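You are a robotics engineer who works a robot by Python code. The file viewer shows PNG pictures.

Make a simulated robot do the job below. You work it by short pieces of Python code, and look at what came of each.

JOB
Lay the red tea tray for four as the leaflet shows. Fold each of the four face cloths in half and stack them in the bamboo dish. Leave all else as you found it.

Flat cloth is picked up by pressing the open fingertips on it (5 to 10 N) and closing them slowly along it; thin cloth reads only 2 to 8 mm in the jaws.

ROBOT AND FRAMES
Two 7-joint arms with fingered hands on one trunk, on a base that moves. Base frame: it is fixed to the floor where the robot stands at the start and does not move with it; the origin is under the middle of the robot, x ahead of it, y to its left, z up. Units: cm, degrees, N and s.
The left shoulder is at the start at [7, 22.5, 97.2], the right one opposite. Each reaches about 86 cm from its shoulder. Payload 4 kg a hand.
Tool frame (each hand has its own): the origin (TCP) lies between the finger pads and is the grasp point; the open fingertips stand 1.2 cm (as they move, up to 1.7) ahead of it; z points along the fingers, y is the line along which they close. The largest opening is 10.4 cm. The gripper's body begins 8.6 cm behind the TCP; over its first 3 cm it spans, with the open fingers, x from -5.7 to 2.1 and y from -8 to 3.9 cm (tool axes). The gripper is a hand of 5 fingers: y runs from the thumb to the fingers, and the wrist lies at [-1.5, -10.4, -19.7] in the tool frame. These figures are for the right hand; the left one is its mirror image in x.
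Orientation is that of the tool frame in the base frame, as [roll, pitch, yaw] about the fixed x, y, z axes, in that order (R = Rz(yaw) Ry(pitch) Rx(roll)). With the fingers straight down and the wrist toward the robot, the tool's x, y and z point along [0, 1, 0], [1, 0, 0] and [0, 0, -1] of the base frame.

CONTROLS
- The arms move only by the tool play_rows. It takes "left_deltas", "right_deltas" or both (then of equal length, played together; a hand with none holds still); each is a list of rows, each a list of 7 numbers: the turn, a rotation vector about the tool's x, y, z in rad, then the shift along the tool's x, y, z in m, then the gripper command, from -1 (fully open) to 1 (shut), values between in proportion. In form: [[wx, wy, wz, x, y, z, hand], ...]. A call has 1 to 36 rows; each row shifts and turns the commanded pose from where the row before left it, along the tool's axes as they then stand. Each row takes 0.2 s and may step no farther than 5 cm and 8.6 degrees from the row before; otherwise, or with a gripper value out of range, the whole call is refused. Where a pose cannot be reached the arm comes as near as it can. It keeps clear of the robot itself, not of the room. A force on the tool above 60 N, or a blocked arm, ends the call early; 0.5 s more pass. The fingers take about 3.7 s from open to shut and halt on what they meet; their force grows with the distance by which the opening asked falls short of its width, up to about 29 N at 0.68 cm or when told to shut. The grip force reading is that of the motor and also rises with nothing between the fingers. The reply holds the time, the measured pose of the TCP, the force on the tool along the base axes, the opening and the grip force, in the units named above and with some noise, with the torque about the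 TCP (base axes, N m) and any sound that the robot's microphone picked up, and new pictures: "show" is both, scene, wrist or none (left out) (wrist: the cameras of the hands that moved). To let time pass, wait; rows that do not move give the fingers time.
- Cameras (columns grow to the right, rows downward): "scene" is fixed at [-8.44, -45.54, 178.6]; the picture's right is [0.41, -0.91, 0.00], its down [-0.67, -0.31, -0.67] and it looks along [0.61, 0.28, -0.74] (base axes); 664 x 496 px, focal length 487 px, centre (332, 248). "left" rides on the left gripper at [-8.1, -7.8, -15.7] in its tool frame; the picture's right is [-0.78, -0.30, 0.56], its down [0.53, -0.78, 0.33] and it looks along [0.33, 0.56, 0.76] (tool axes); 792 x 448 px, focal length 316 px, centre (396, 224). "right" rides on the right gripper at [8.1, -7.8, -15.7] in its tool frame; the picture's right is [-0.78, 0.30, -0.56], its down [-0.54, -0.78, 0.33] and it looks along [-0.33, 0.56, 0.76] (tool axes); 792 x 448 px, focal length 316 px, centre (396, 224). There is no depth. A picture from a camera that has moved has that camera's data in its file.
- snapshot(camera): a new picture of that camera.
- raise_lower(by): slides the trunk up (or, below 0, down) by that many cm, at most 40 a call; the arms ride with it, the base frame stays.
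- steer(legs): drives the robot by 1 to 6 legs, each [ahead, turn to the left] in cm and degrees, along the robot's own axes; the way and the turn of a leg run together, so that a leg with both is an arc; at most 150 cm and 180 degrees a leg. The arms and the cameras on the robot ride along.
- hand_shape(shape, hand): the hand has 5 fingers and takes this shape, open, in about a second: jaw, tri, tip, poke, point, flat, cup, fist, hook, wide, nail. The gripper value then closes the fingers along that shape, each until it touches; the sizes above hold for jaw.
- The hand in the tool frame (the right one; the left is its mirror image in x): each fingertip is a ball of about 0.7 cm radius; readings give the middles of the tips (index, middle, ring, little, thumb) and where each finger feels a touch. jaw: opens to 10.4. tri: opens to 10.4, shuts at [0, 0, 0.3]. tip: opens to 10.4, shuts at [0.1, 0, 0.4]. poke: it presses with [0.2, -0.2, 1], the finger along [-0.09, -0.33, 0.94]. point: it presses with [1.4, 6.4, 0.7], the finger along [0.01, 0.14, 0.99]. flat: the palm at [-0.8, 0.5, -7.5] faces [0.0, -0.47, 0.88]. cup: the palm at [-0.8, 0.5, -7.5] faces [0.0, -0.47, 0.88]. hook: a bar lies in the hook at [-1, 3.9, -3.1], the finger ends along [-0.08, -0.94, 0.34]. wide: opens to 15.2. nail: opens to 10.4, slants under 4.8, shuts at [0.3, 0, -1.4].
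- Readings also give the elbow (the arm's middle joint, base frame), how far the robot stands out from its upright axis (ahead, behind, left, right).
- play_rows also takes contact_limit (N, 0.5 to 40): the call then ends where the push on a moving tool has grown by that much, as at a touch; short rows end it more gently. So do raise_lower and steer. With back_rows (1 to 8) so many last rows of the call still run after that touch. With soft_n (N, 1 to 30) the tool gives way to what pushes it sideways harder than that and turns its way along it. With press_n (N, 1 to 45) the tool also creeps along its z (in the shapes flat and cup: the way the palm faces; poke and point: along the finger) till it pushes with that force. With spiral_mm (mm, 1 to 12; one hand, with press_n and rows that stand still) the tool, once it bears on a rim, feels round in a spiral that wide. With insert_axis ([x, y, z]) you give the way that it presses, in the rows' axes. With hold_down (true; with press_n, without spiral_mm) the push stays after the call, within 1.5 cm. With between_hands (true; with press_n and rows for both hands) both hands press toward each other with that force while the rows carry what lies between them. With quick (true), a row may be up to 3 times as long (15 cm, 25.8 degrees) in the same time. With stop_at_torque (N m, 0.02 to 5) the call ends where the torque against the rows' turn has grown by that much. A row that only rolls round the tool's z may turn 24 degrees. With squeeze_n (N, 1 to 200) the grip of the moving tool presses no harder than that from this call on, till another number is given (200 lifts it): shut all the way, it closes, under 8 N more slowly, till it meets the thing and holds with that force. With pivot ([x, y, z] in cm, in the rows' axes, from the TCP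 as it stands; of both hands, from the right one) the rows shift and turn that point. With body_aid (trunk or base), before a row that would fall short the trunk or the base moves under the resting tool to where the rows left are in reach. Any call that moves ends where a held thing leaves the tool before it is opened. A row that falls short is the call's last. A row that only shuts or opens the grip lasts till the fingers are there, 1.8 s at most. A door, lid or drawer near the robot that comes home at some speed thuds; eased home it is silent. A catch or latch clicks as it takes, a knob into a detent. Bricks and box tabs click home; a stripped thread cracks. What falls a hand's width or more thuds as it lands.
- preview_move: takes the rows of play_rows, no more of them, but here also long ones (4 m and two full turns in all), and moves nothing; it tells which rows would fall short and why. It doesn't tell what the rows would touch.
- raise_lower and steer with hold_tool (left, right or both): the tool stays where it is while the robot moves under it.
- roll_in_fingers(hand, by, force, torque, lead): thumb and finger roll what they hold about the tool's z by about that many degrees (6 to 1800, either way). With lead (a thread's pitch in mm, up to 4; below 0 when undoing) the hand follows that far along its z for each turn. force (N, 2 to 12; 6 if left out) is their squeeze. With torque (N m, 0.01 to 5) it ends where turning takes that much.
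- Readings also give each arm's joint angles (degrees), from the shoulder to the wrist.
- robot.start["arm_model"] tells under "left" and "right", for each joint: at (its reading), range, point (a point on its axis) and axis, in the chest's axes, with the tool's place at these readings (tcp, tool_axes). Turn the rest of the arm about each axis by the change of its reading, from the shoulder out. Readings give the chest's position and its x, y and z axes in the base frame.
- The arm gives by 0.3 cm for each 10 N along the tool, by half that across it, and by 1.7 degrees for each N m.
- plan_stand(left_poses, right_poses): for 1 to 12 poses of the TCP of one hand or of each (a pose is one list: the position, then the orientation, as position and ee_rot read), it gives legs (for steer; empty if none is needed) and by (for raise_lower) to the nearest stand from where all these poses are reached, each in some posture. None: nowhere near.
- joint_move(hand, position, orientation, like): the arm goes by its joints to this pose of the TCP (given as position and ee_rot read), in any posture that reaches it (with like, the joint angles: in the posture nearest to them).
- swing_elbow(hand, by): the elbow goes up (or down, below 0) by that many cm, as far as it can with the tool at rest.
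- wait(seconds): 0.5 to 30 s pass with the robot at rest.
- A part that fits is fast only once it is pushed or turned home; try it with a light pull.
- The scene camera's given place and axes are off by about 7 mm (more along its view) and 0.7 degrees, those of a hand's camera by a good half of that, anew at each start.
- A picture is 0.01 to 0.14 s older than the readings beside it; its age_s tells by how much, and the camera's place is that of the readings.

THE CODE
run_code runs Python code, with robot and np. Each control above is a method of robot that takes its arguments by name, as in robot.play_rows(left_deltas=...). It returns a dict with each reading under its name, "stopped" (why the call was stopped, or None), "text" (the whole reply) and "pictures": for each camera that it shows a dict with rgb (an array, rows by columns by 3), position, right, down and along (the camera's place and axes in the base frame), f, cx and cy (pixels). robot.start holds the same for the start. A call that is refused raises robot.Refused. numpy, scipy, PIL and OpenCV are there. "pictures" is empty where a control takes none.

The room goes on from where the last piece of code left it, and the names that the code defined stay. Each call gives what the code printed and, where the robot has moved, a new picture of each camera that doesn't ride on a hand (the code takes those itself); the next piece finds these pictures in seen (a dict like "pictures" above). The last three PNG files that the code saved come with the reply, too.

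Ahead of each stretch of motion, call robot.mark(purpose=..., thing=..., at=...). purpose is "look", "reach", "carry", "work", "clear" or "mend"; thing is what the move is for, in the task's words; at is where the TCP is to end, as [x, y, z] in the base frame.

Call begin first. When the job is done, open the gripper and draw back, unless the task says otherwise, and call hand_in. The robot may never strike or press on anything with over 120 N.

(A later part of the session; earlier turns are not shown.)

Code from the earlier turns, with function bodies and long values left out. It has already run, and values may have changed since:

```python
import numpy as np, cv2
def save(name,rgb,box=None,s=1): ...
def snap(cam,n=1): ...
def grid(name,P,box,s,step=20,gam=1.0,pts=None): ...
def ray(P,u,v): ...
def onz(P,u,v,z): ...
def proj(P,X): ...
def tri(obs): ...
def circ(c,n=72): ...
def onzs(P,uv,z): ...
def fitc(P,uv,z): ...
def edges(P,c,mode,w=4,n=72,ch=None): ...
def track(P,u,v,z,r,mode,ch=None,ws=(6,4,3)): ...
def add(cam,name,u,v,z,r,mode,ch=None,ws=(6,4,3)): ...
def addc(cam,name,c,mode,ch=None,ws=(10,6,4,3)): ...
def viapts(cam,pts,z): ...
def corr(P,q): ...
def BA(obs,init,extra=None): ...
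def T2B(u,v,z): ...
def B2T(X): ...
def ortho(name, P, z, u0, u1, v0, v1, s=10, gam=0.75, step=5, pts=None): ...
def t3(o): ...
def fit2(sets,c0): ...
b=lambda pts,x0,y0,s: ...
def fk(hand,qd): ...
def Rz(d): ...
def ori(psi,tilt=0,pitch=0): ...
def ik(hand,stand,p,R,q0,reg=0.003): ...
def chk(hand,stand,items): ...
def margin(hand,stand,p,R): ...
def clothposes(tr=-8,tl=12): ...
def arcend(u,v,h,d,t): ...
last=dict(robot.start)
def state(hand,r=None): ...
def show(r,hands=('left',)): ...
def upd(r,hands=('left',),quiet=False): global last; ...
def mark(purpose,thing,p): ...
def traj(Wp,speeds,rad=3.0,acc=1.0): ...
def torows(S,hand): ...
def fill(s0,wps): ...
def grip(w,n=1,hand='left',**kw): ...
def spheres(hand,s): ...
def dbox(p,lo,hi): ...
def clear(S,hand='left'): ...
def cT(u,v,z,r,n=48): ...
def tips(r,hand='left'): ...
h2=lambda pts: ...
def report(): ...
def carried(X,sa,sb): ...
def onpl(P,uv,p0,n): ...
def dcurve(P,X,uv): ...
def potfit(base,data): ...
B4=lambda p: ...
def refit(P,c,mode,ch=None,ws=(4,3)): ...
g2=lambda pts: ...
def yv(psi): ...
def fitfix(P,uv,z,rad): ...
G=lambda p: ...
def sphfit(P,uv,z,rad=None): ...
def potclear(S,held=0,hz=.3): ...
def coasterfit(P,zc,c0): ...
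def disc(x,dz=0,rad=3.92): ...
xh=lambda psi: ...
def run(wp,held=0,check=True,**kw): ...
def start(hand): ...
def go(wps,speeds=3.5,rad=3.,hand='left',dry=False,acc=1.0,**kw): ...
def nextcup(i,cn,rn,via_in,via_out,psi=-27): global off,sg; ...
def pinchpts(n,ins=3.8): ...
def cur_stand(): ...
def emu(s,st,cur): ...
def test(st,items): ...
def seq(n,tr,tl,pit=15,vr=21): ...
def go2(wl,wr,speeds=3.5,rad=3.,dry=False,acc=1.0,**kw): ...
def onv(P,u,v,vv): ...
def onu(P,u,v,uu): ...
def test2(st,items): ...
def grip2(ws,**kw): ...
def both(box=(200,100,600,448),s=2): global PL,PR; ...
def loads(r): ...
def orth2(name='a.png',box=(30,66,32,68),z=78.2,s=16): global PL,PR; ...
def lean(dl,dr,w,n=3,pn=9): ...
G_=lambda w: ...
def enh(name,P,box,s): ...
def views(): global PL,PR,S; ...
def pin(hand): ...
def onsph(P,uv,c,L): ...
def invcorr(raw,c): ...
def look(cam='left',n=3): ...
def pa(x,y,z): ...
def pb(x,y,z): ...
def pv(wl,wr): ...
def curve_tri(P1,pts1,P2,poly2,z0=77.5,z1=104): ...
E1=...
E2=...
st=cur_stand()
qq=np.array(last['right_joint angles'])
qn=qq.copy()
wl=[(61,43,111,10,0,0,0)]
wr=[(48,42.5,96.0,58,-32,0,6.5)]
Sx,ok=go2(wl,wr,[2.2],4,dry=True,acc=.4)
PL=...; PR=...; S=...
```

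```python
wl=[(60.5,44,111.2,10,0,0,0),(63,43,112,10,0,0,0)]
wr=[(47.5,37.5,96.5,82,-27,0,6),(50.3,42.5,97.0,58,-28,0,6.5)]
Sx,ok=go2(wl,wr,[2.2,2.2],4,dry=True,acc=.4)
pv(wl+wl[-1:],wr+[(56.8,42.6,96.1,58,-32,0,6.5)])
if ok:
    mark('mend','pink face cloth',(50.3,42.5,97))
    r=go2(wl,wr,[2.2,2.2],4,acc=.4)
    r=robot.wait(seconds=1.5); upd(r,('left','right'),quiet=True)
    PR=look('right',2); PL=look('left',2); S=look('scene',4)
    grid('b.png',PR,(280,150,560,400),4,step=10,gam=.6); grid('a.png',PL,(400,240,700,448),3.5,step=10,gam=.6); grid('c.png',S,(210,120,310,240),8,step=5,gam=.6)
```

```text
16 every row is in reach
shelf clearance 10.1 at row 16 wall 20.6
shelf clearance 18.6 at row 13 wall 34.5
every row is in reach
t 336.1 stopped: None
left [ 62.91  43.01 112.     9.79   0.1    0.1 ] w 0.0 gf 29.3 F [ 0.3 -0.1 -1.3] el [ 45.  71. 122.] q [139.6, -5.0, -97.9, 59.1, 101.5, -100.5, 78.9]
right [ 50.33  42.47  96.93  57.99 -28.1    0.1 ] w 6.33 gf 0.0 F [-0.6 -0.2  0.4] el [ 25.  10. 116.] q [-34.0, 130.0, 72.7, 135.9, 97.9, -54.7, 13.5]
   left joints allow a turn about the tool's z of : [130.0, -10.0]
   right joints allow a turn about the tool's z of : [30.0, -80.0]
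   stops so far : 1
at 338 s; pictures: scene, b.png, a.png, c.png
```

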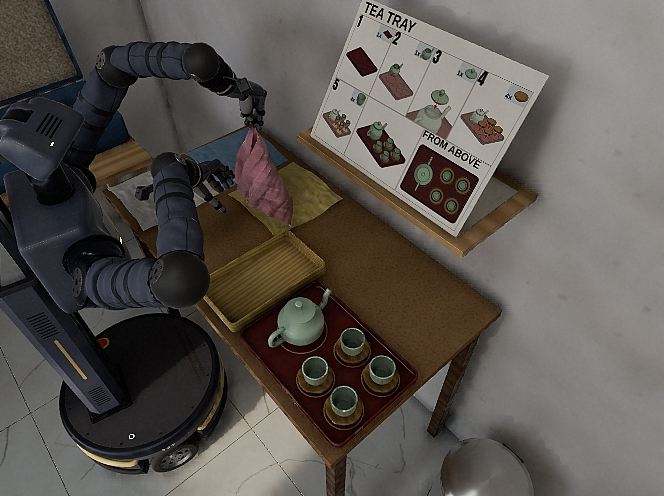

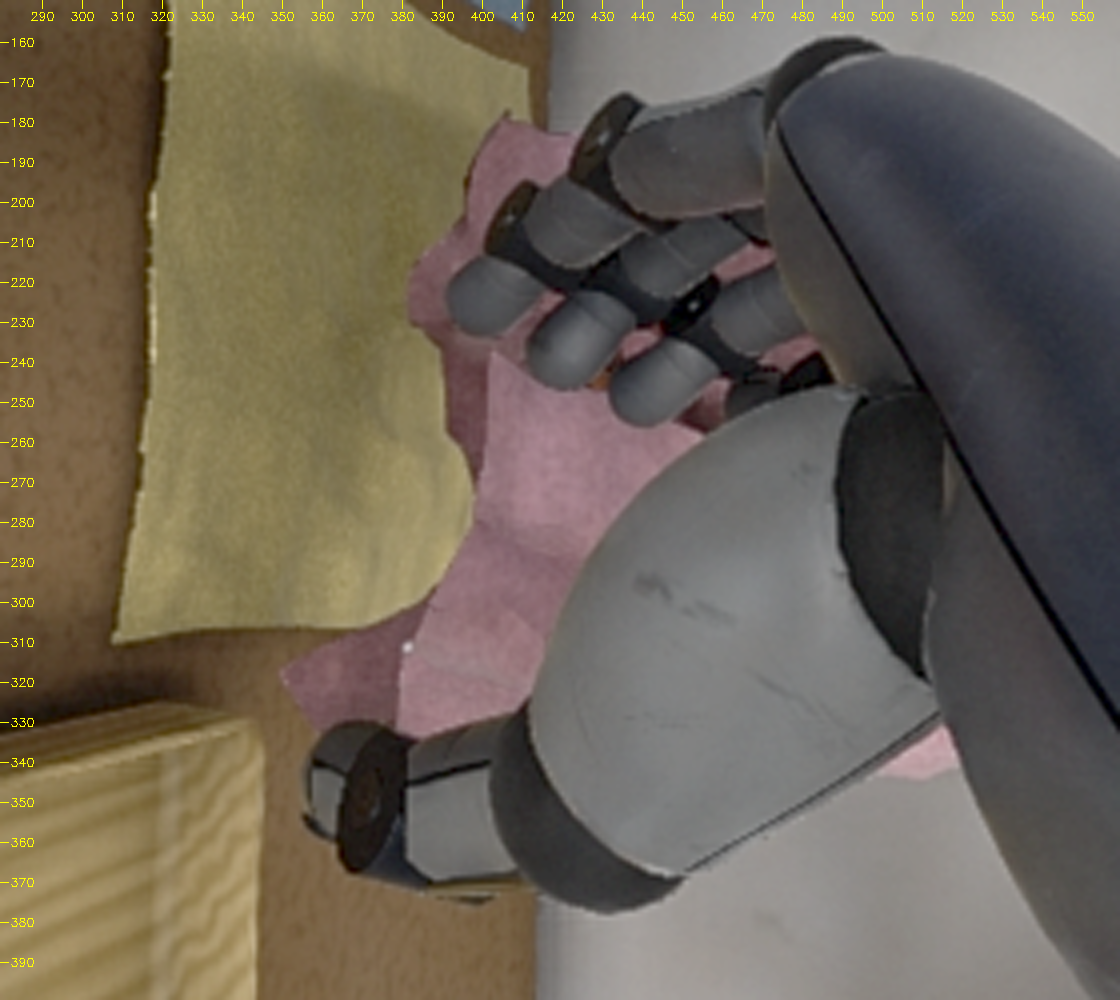

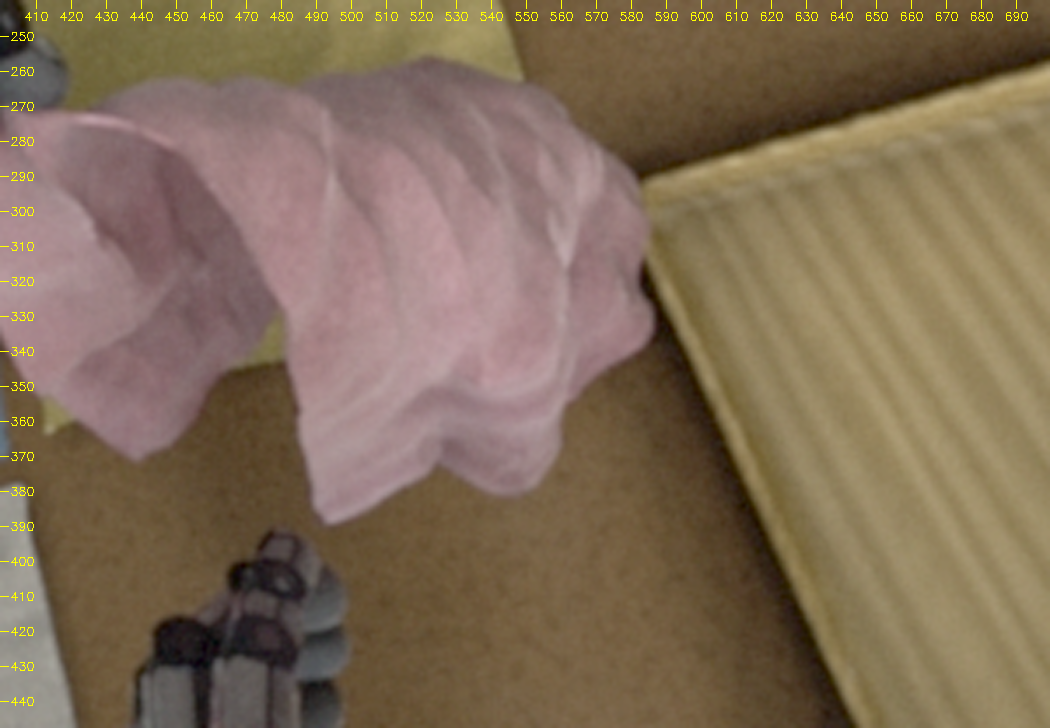

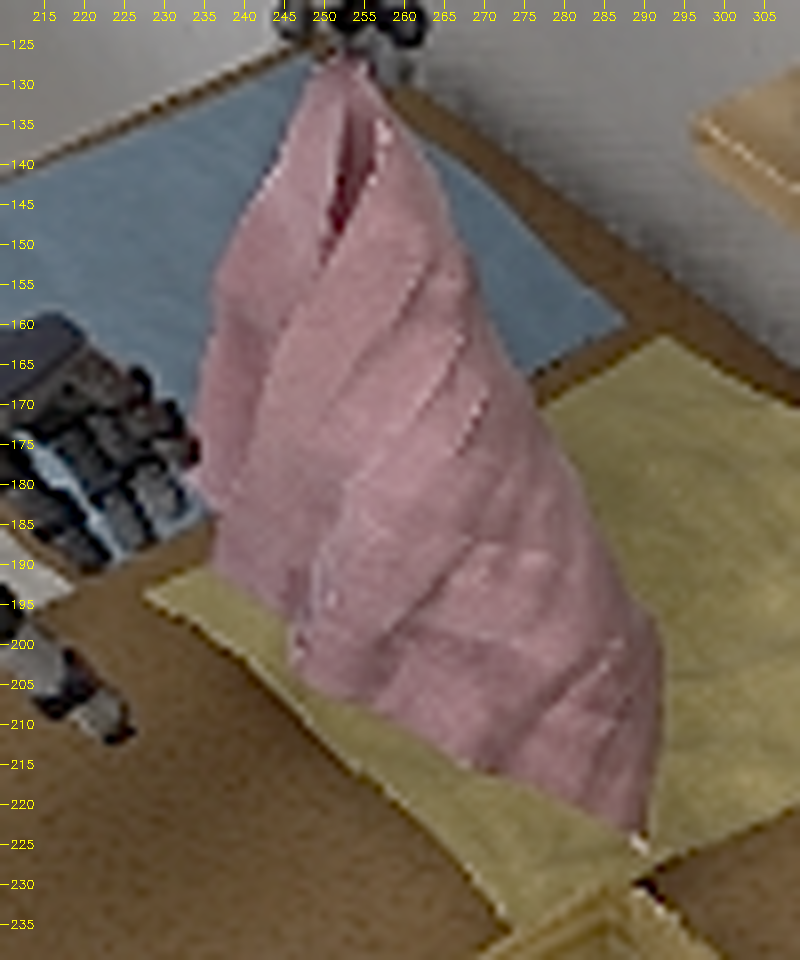

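```python
c,rr=t3([(PL,493,389),(S,236,190),(PR,402,237.5)]); print(c,rr)
n,rr=t3([(PL,525,372),(S,246,197.5),(PR,398,279)]); print(n,rr)
E1=curve_tri(PR,[(412,242),(431,249),(456,258)],PL,[(493,389),(489,374),(485,360),(481,335),(476,320)],85,108)
e1=(E1[-1]-c)/np.linalg.norm(E1[-1]-c); e2=(n-c)/np.linalg.norm(n-c); print(e1,e2,np.cross(e1,e2))
g=c+2.4*e1+2.0*e2; print(g)
```

```text
[55.9 45.2 94.3] [array([-1.4, -0.4]), array([-0.2,  0.1]), array([-0.4,  1.6])]
[56.7 41.9 93.5] [array([-0.3, -0.2]), array([-0.1, -0.2]), array([-0.6,  0.6])]
(412, 242) [57.9 45.1 94.1] 0.06
(431, 249) [59.5 44.5 95.2] 0.04
(456, 258) [58.1 43.7 98.1] 0.05
[ 0.47046639 -0.31465137  0.82441245] [ 0.22932146 -0.94595102 -0.22932146] [ 0.85201011  0.29694351 -0.37288185]
[57.48776226 42.55293466 95.81994696]
at 338 s; pictures: none, as the robot has not moved
```

```python
wr=[(52.6,45.3,97.2,56,-29,0,6.0),(56.9,42.6,96.0,52,-32,0,5.0)]
Sx=traj(fill(start('right'),wr),[1.5,1.2],2,1.0); t=robot.preview_move(right_deltas=torows(Sx,'right'))['text']; print(t)
if t.startswith('every'):
    mark('mend','pink face cloth',(56.9,42.6,96))
    r=go(wr,[1.5,1.2],2,hand='right')
    PR=look('right',1); grid('a.png',PR,(280,150,560,400),3,step=20,gam=.6)
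    r=grip(0,2,'right'); print(r['right_fingertips'])
    PR=look('right',2); S=look('scene',3)
    grid('b.png',PR,(280,150,560,400),3,step=20,gam=.6); grid('c.png',S,(210,120,310,240),8,step=5,gam=.6)
```

```text
every row is in reach
right fingertips at the last pose, as now bent (base frame): [[72.9, 17.1, 95.3], [73.5, 15.9, 96.2], [74.0, 14.8, 97.4], [74.5, 14.4, 99.2], [66.0, 13.1, 95.7]]
t 339.7 stopped: None
right [ 56.92  42.55  95.94  52.09 -32.     0.1 ] w 4.99 gf 0.1 F [-1.3  1.4 -0.3] el [ 29.  13. 118.] q [-37.6, 138.9, 67.6, 128.6, 85.7, -53.3, 21.1]
   right joints allow a turn about the tool's z of : [40.0, -60.0]
   stops so far : 1
t 343.1 stopped: None
right [ 56.89  42.55  95.97  51.99 -32.1   -0.  ] w 0.0 gf 28.8 F [-1.2  1.4 -0.3] el [ 29.  13. 118.] q [-37.6, 138.8, 67.6, 128.6, 85.7, -53.3, 21.1]
   left_mean force : [0.36, -0.74, -1.34]
   right_mean force : [-0.6, 1.73, -0.31]
   right joints allow a turn about the tool's z of : [40.0, -60.0]
   stops so far : 1
[[0.56, 0.27, 0.39], [-1.24, 0.48, 0.54], [-2.83, -0.1, -0.06], [-4.24, 0.24, -1.26], [-0.05, -0.92, 0.36]]
at 344 s; pictures: scene, a.png, b.png, c.png
```

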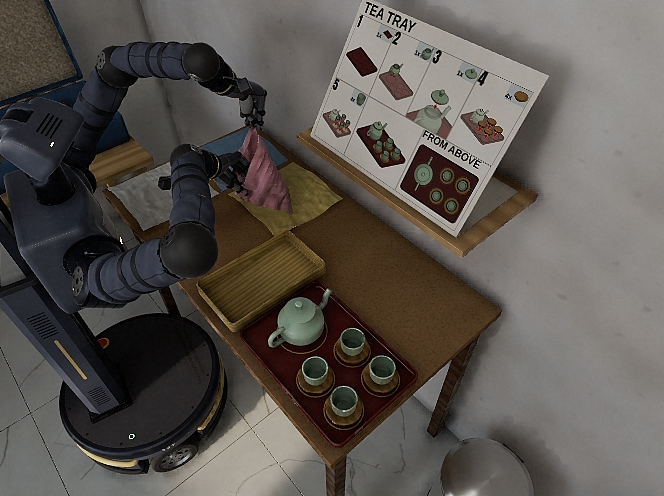

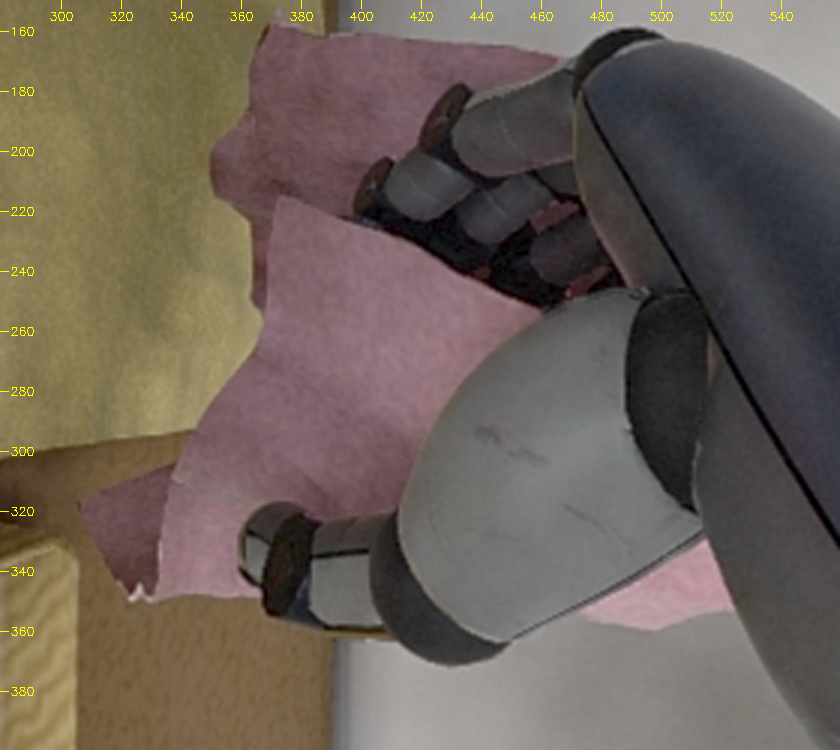

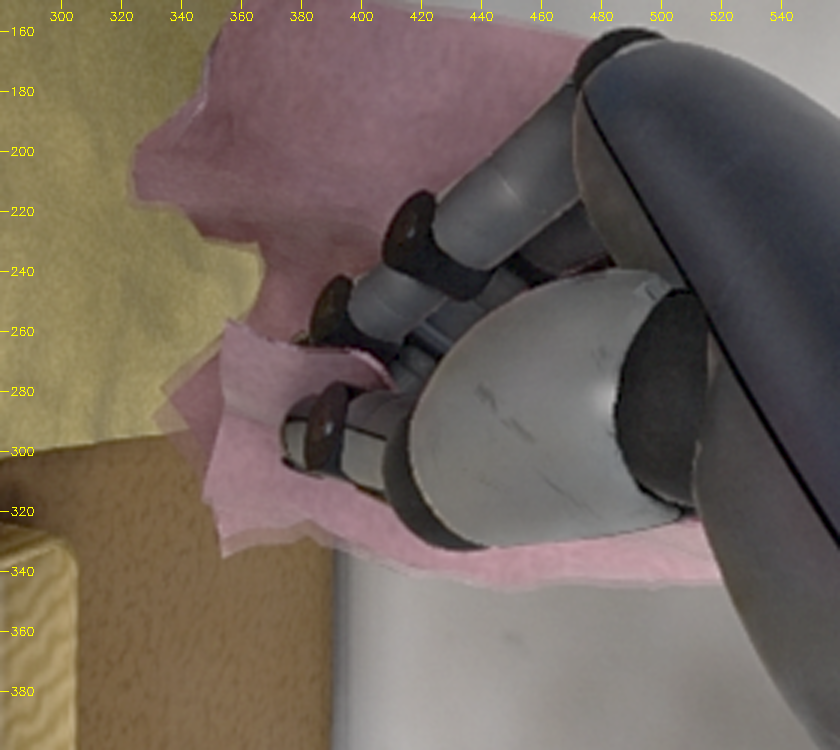

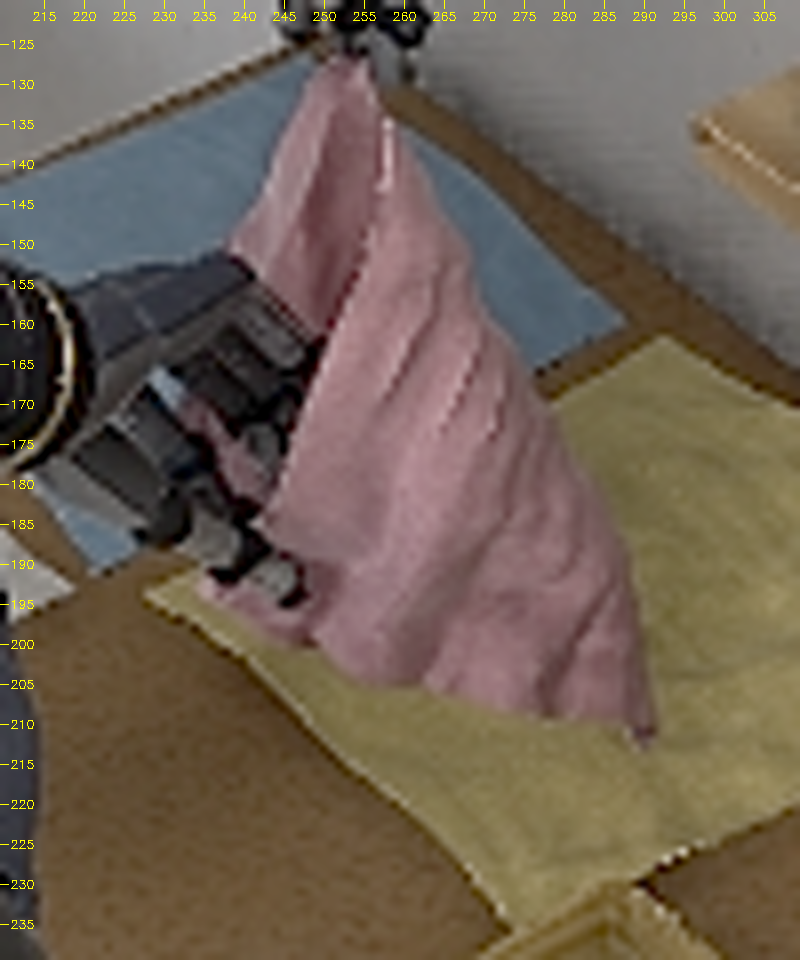

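```python
wl=[(61.5,43.5,109,-35,3,0,0),(58.7,44,103.3,-90,8,0,0)]
wr=[(46.8,43.3,99.5,74,-16,0,0),(41.0,44,103,90,-3,0,0)]
Sx,ok=go2(wl,wr,[2.4,2.4],5,dry=True,acc=.5)
print(np.linalg.norm(Sx[:,:3]-Sx[:,7:10],axis=1).round(1))
if ok:
    mark('mend','pink face cloth',(41,44,103))
    r=go2(wl,wr,[2.4,2.4],5,acc=.5)
    r=robot.wait(seconds=1.0); upd(r,('left','right'),quiet=True)
    PR=look('right',2); PL=look('left',2); S=look('scene',4)
    grid('b.png',PR,(200,150,700,448),2.2,step=20,gam=.6); grid('a.png',PL,(330,60,792,448),2.3,step=20,gam=.6); grid('c.png',S,(150,130,300,290),6,step=10,gam=.6)
```

```text
26 every row is in reach
shelf clearance 6.1 at row 15 wall 20.5
shelf clearance 15.1 at row 0 wall 27.9
[17.1 17.1 17.  16.8 16.7 16.5 16.5 16.5 16.5 16.7 16.9 17.1 17.2 17.2 17.1 17.  17.  16.9 16.9 17.  17.1 17.2 17.3 17.5 17.6 17.7 17.7]
t 352.1 stopped: None
left [ 58.73  44.02 103.29 -89.91   7.9   -0.1 ] w 0.0 gf 29.2 F [ 0.9 -0.3 -2.6] el [ 55.  83. 111.] q [114.8, 18.4, -76.5, 88.4, 109.2, -73.2, -4.9]
right [ 41.02  44.04 102.96  90.09  -3.2   -0.1 ] w 0.0 gf 29.1 F [-0.6  0.7 -0.1] el [ 27.   8. 113.] q [-43.8, 126.8, 89.0, 120.0, 147.8, -71.7, -29.1]
   left joints allow a turn about the tool's z of : [80.0, -100.0]
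   right joints allow a turn about the tool's z of : [120.0, -60.0]
   stops so far : 1
at 353 s; pictures: scene, b.png, a.png, c.png
```

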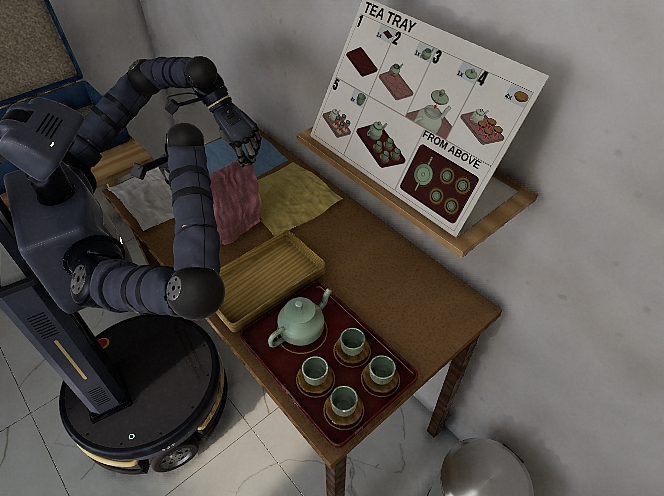

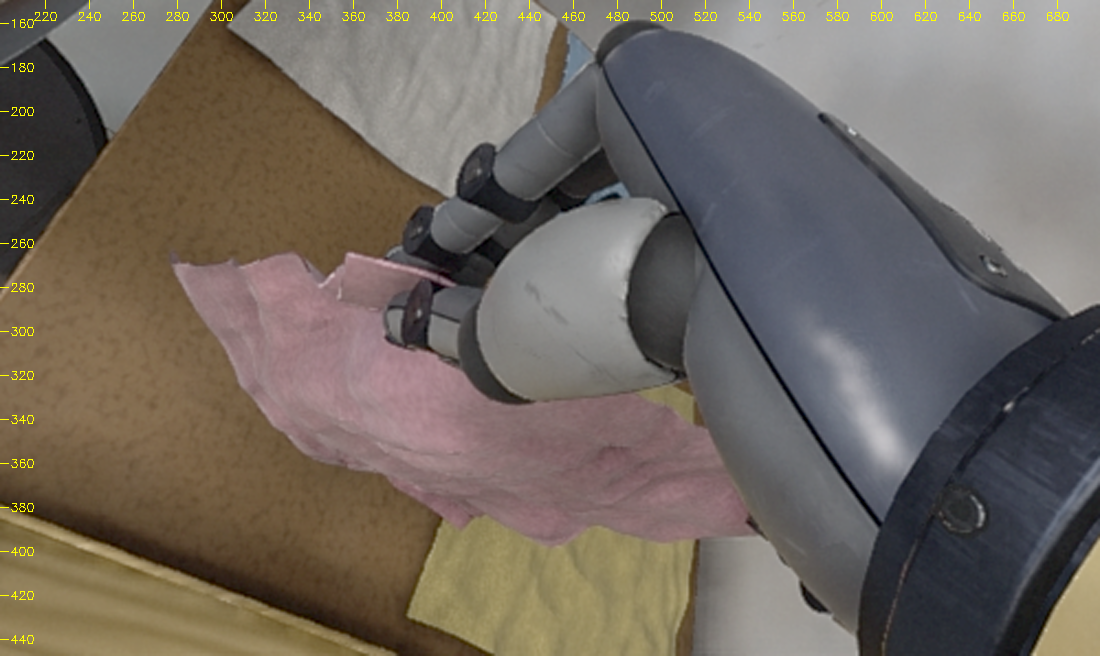

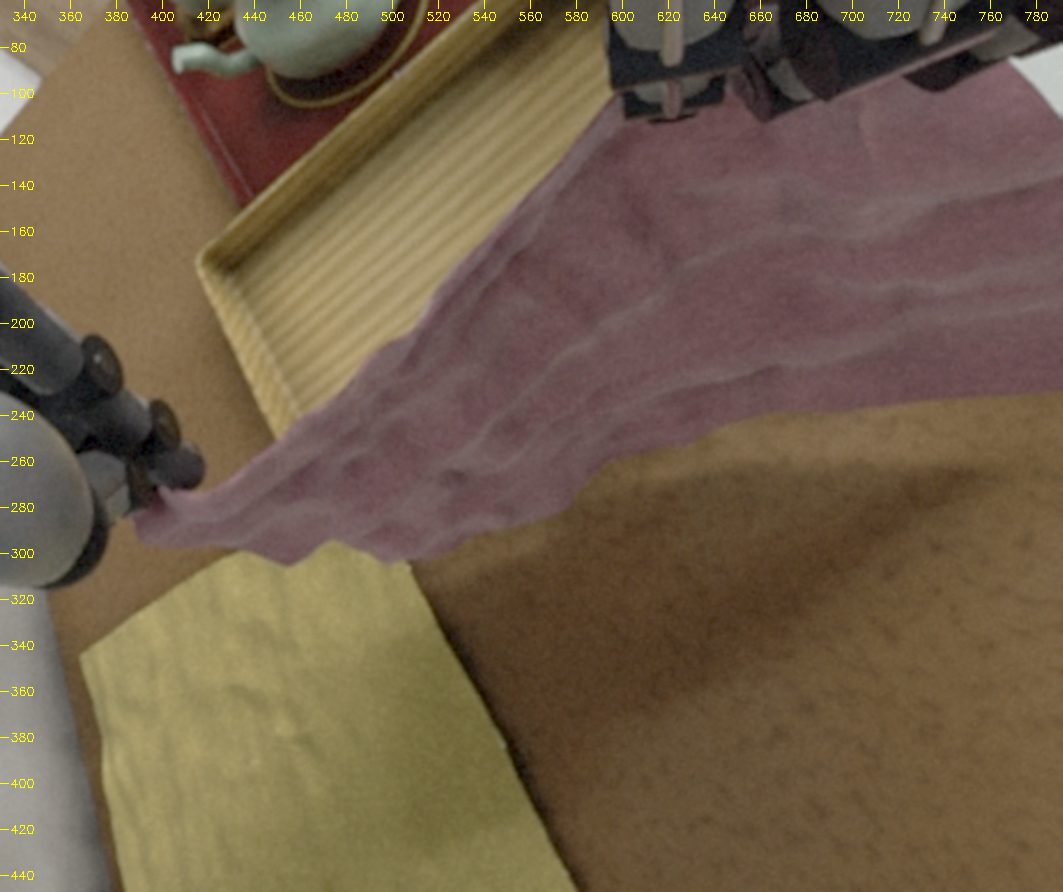

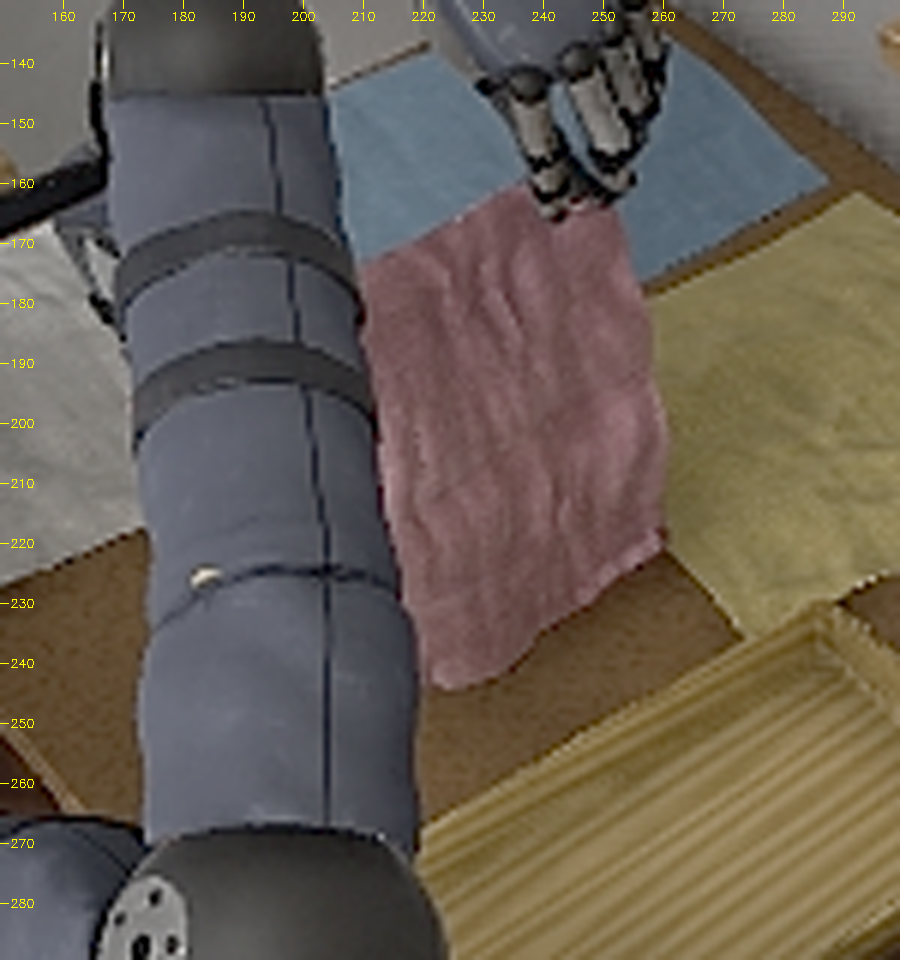

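```python
print('bottom far',t3([(S,260,220.5),(PR,410,390),(PL,512,303)]))
for z in (80,81,82,83): print(z,'bottom near',B2T(onz(PR,279,268,z)).round(1),'mid',B2T(onz(PL,650,243,z)).round(1),B2T(onz(PL,790,230,z)).round(1),B2T(onz(PR,340,358,z)).round(1),B2T(onz(S,225,244.5,z)).round(1))
print('top far',[B2T(onz(S,252,164,z)).round(1) for z in (101.5,102.5)],[B2T(onz(PL,388,292,z)).round(1) for z in (100,101.5,102.5)])
print('top near',[B2T(onz(PR,358,264,z)).round(1) for z in (103,104,104.5)])
print('top edge'); curve_tri(S,[(212,172.5),(225,166),(235,161)],PL,[(400,272),(420,272),(460,245),(510,203),(550,150),(598,105)],95,108)
print(pin('left'),pin('right'))
```

```text
bottom far (array([60.5, 42.9, 81.9]), [array([ 0.5, -0.4]), array([-2.7, -5.1]), array([-4.8, -2.6])])
80 bottom near [38.9 48.8 80. ] mid [46.2 44.2 80. ] [38.6 48.1 80. ] [50.9 42.7 80. ] [48.5 43.3 80. ]
81 bottom near [38.7 48.4 81. ] mid [46.3 44.4 81. ] [38.9 48.2 81. ] [50.4 42.5 81. ] [48.2 42.4 81. ]
82 bottom near [38.5 48.1 82. ] mid [46.3 44.6 82. ] [39.1 48.3 82. ] [49.9 42.3 82. ] [47.8 41.5 82. ]
83 bottom near [38.3 47.8 83. ] mid [46.4 44.8 83. ] [39.4 48.4 83. ] [49.4 42.2 83. ] [47.4 40.6 83. ]
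top far [array([ 60.7,  43.2, 101.5]), array([ 60.1,  42.1, 102.5])] [array([ 62.3,  43. , 100. ]), array([ 61.1,  43.8, 101.5]), array([ 60.3,  44.3, 102.5])]
top near [array([ 38.6,  43.5, 103. ]), array([ 38.2,  43. , 104. ]), array([ 38. ,  42.8, 104.5])]
top edge
(212, 172.5) [ 50.2  44.5 103.6] 0.8
(225, 166) [ 54.1  44.9 103.3] 1.07
(235, 161) [ 57.   44.9 103.3] 0.58
[ 58.47632393  43.5172362  103.22720158] [ 40.79892665  43.66488454 102.52660488]
at 353 s; pictures: none, as the robot has not moved
```

```python
wl=[(58.7,39.5,100.3,-90,8,0,0),(58.7,30.5,99,-90,8,-3,0),(58.7,21.8,90.8,-90,8,-10,0)]
wr=[(41.0,39.5,100.3,90,-2,0,0),(41.0,30.5,99,90,-1,3,0),(41.0,21.3,90.8,90,0,8,0)]
Sx,ok=go2(wl,wr,[2,2,1.8],3,dry=True,acc=.6)
if ok:
    mark('work','pink face cloth',(41,21.3,90.8))
    r=go2(wl,wr,[2,2,1.8],3,acc=.6)
    PR=look('right',2); PL=look('left',2); S=look('scene',4)
    grid('b.png',PR,(200,80,700,448),2.2,step=20,gam=.6); grid('a.png',PL,(330,60,792,448),2.3,step=20,gam=.6); grid('c.png',S,(180,170,340,340),6,step=10,gam=.6)
```

```text
17 every row is in reach
shelf clearance 4.0 at row 7 wall 26.5
shelf clearance 19.9 at row 8 wall 43.5
t 357.1 stopped: None
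left [ 58.8   21.83  90.77 -90.11   8.2   -9.9 ] w 0.0 gf 28.7 F [ 0.4  0.1 -1. ] el [ 54.  66. 105.] q [104.1, -11.0, -88.7, 63.9, 99.6, -47.5, -6.4]
right [40.99 21.31 90.74 89.89  0.    7.9 ] w 0.0 gf 28.8 F [ 0.3  0.1 -0.3] el [ 15.   3. 101.] q [-49.4, 97.0, 74.0, 117.1, 131.9, -95.0, -58.6]
   left joints allow a turn about the tool's z of : [30.0, -50.0]
   right joints allow a turn about the tool's z of : [80.0, -130.0]
   stops so far : 1
at 357 s; pictures: scene, b.png, a.png, c.png
```

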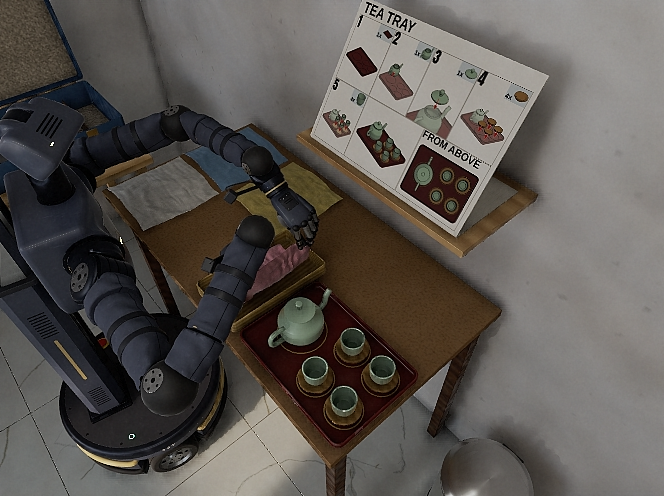

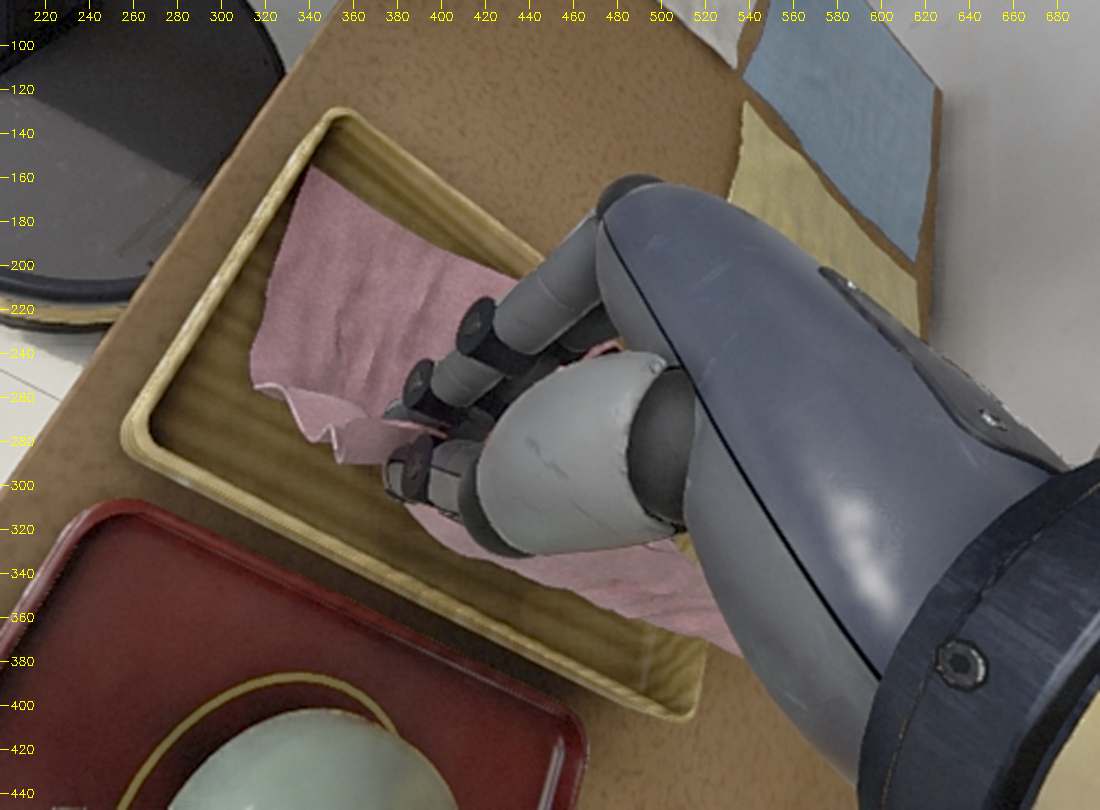

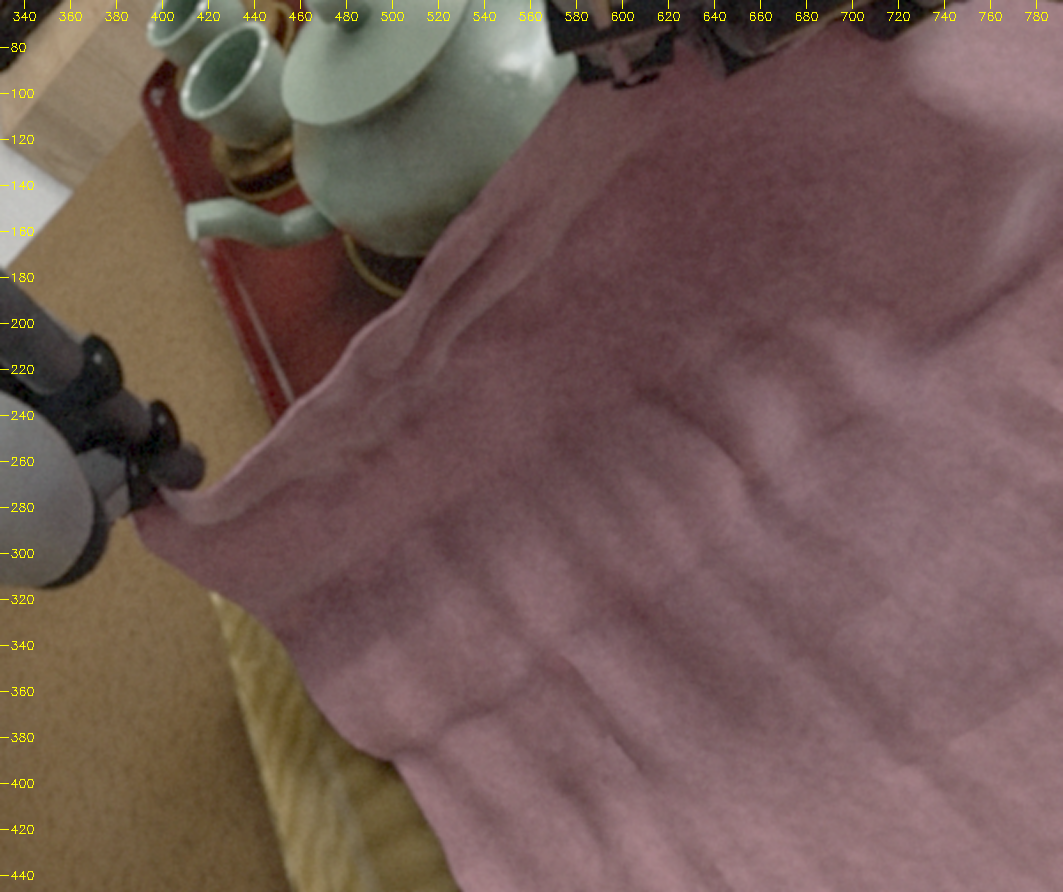

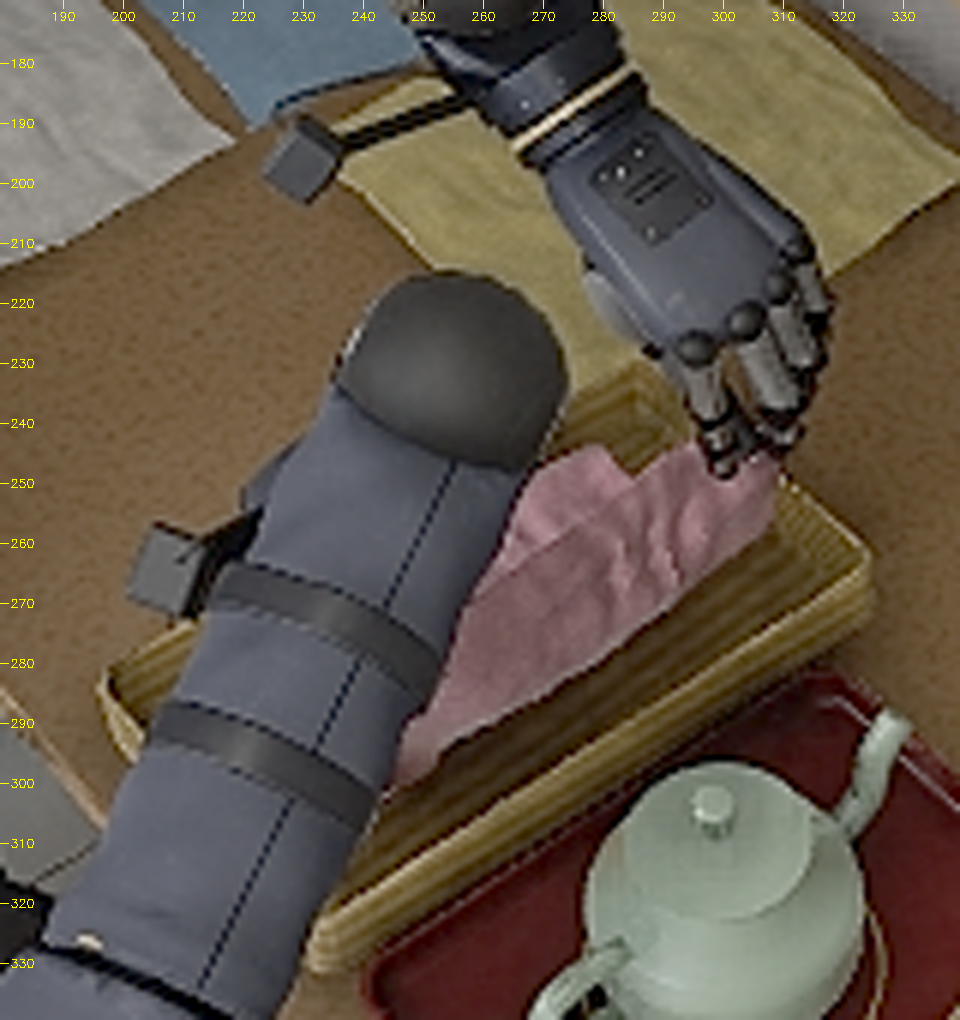

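```python
for z in (78.8,79.5,80.5,81.5):
    print(z,'near',B2T(onz(PR,341,155,z)).round(1),[B2T(onz(PR,*p,z)).round(1).tolist() for p in ((375,178),(405,194),(430,204),(313,250))],'far',B2T(onz(S,280,244,z)).round(1),B2T(onz(S,270,247,z)).round(1),'faredge',B2T(onz(PL,530,445,z)).round(1),B2T(onz(PL,502,391,z)).round(1))
ortho('a.png',PR,79,32,66,14,40,25)
```

```text
78.8 near [35.8 33.8 78.8] [[40.1, 34.0, 78.8], [44.1, 34.6, 78.8], [47.5, 35.6, 78.8], [38.1, 23.6, 78.8]] far [60.7 34.4 78.8] [57.9 35.3 78.8] faredge [60.6 30.6 78.8] [61.1 27.  78.8]
79.5 near [35.7 33.4 79.5] [[40.0, 33.5, 79.5], [43.8, 34.1, 79.5], [47.2, 35.1, 79.5], [38.0, 23.4, 79.5]] far [60.3 33.8 79.5] [57.6 34.8 79.5] faredge [60.3 30.6 79.5] [60.7 27.2 79.5]
80.5 near [35.6 32.8 80.5] [[39.7, 32.9, 80.5], [43.5, 33.5, 80.5], [46.7, 34.4, 80.5], [37.8, 23.1, 80.5]] far [59.8 33.  80.5] [57.1 33.9 80.5] faredge [59.8 30.7 80.5] [60.2 27.4 80.5]
81.5 near [35.5 32.1 81.5] [[39.5, 32.3, 81.5], [43.1, 32.8, 81.5], [46.2, 33.7, 81.5], [37.6, 22.9, 81.5]] far [59.3 32.2 81.5] [56.6 33.1 81.5] faredge [59.4 30.8 81.5] [59.7 27.7 81.5]
at 357 s; pictures: a.png
```

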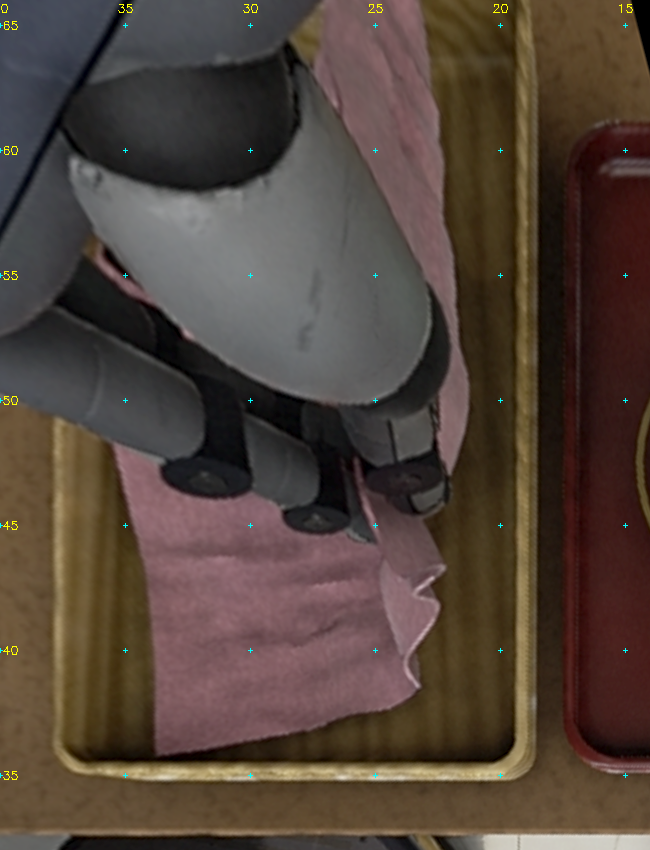

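```python
wl=[(58.5,20.0,90.0,-90,8,-13,0),(58.2,26.3,86.6,-90,7,-13,0),(58.0,30.6,81.7,-90,6,-12,0)]
wr=[(40.7,19.7,90.0,90,0,8,0),(40.0,26.3,86.6,90,0,14,0),(39.5,30.6,81.7,90,0,18,0)]
Sx,ok=go2(wl,wr,[1.2,1.6,1.3],[.5,3.5],dry=True,acc=.6)
if ok:
    mark('work','pink face cloth',(39.5,30.6,81.7))
    r=go2(wl,wr,[1.2,1.6,1.3],[.5,3.5],acc=.6)
    views(); orth2('a.png',(32,68,14,40),79.2,25)
```

```text
14 every row is in reach
shelf clearance 6.3 at row 0 wall 26.6
shelf clearance 20.1 at row 0 wall 43.5
t 360.4 stopped: None
left [ 58.1   30.67  81.69 -90.11   5.9  -11.8 ] w 0.0 gf 28.8 F [-0.6  0.3 -2.3] el [ 57.  76. 102.] q [97.8, 6.8, -96.8, 89.7, 87.9, -35.8, 5.3]
right [39.46 30.57 81.72 89.89  0.2  18.1 ] w 0.0 gf 29.3 F [-0.2  0.   0.1] el [ 20.   4. 105.] q [-46.3, 108.5, 56.8, 138.0, 117.4, -72.0, -40.6]
   left joints allow a turn about the tool's z of : [80.0, 0.0]
   right joints allow a turn about the tool's z of : [10.0, -120.0]
   stops so far : 1
at 364 s; pictures: scene, b.png, c.png, a.png
```

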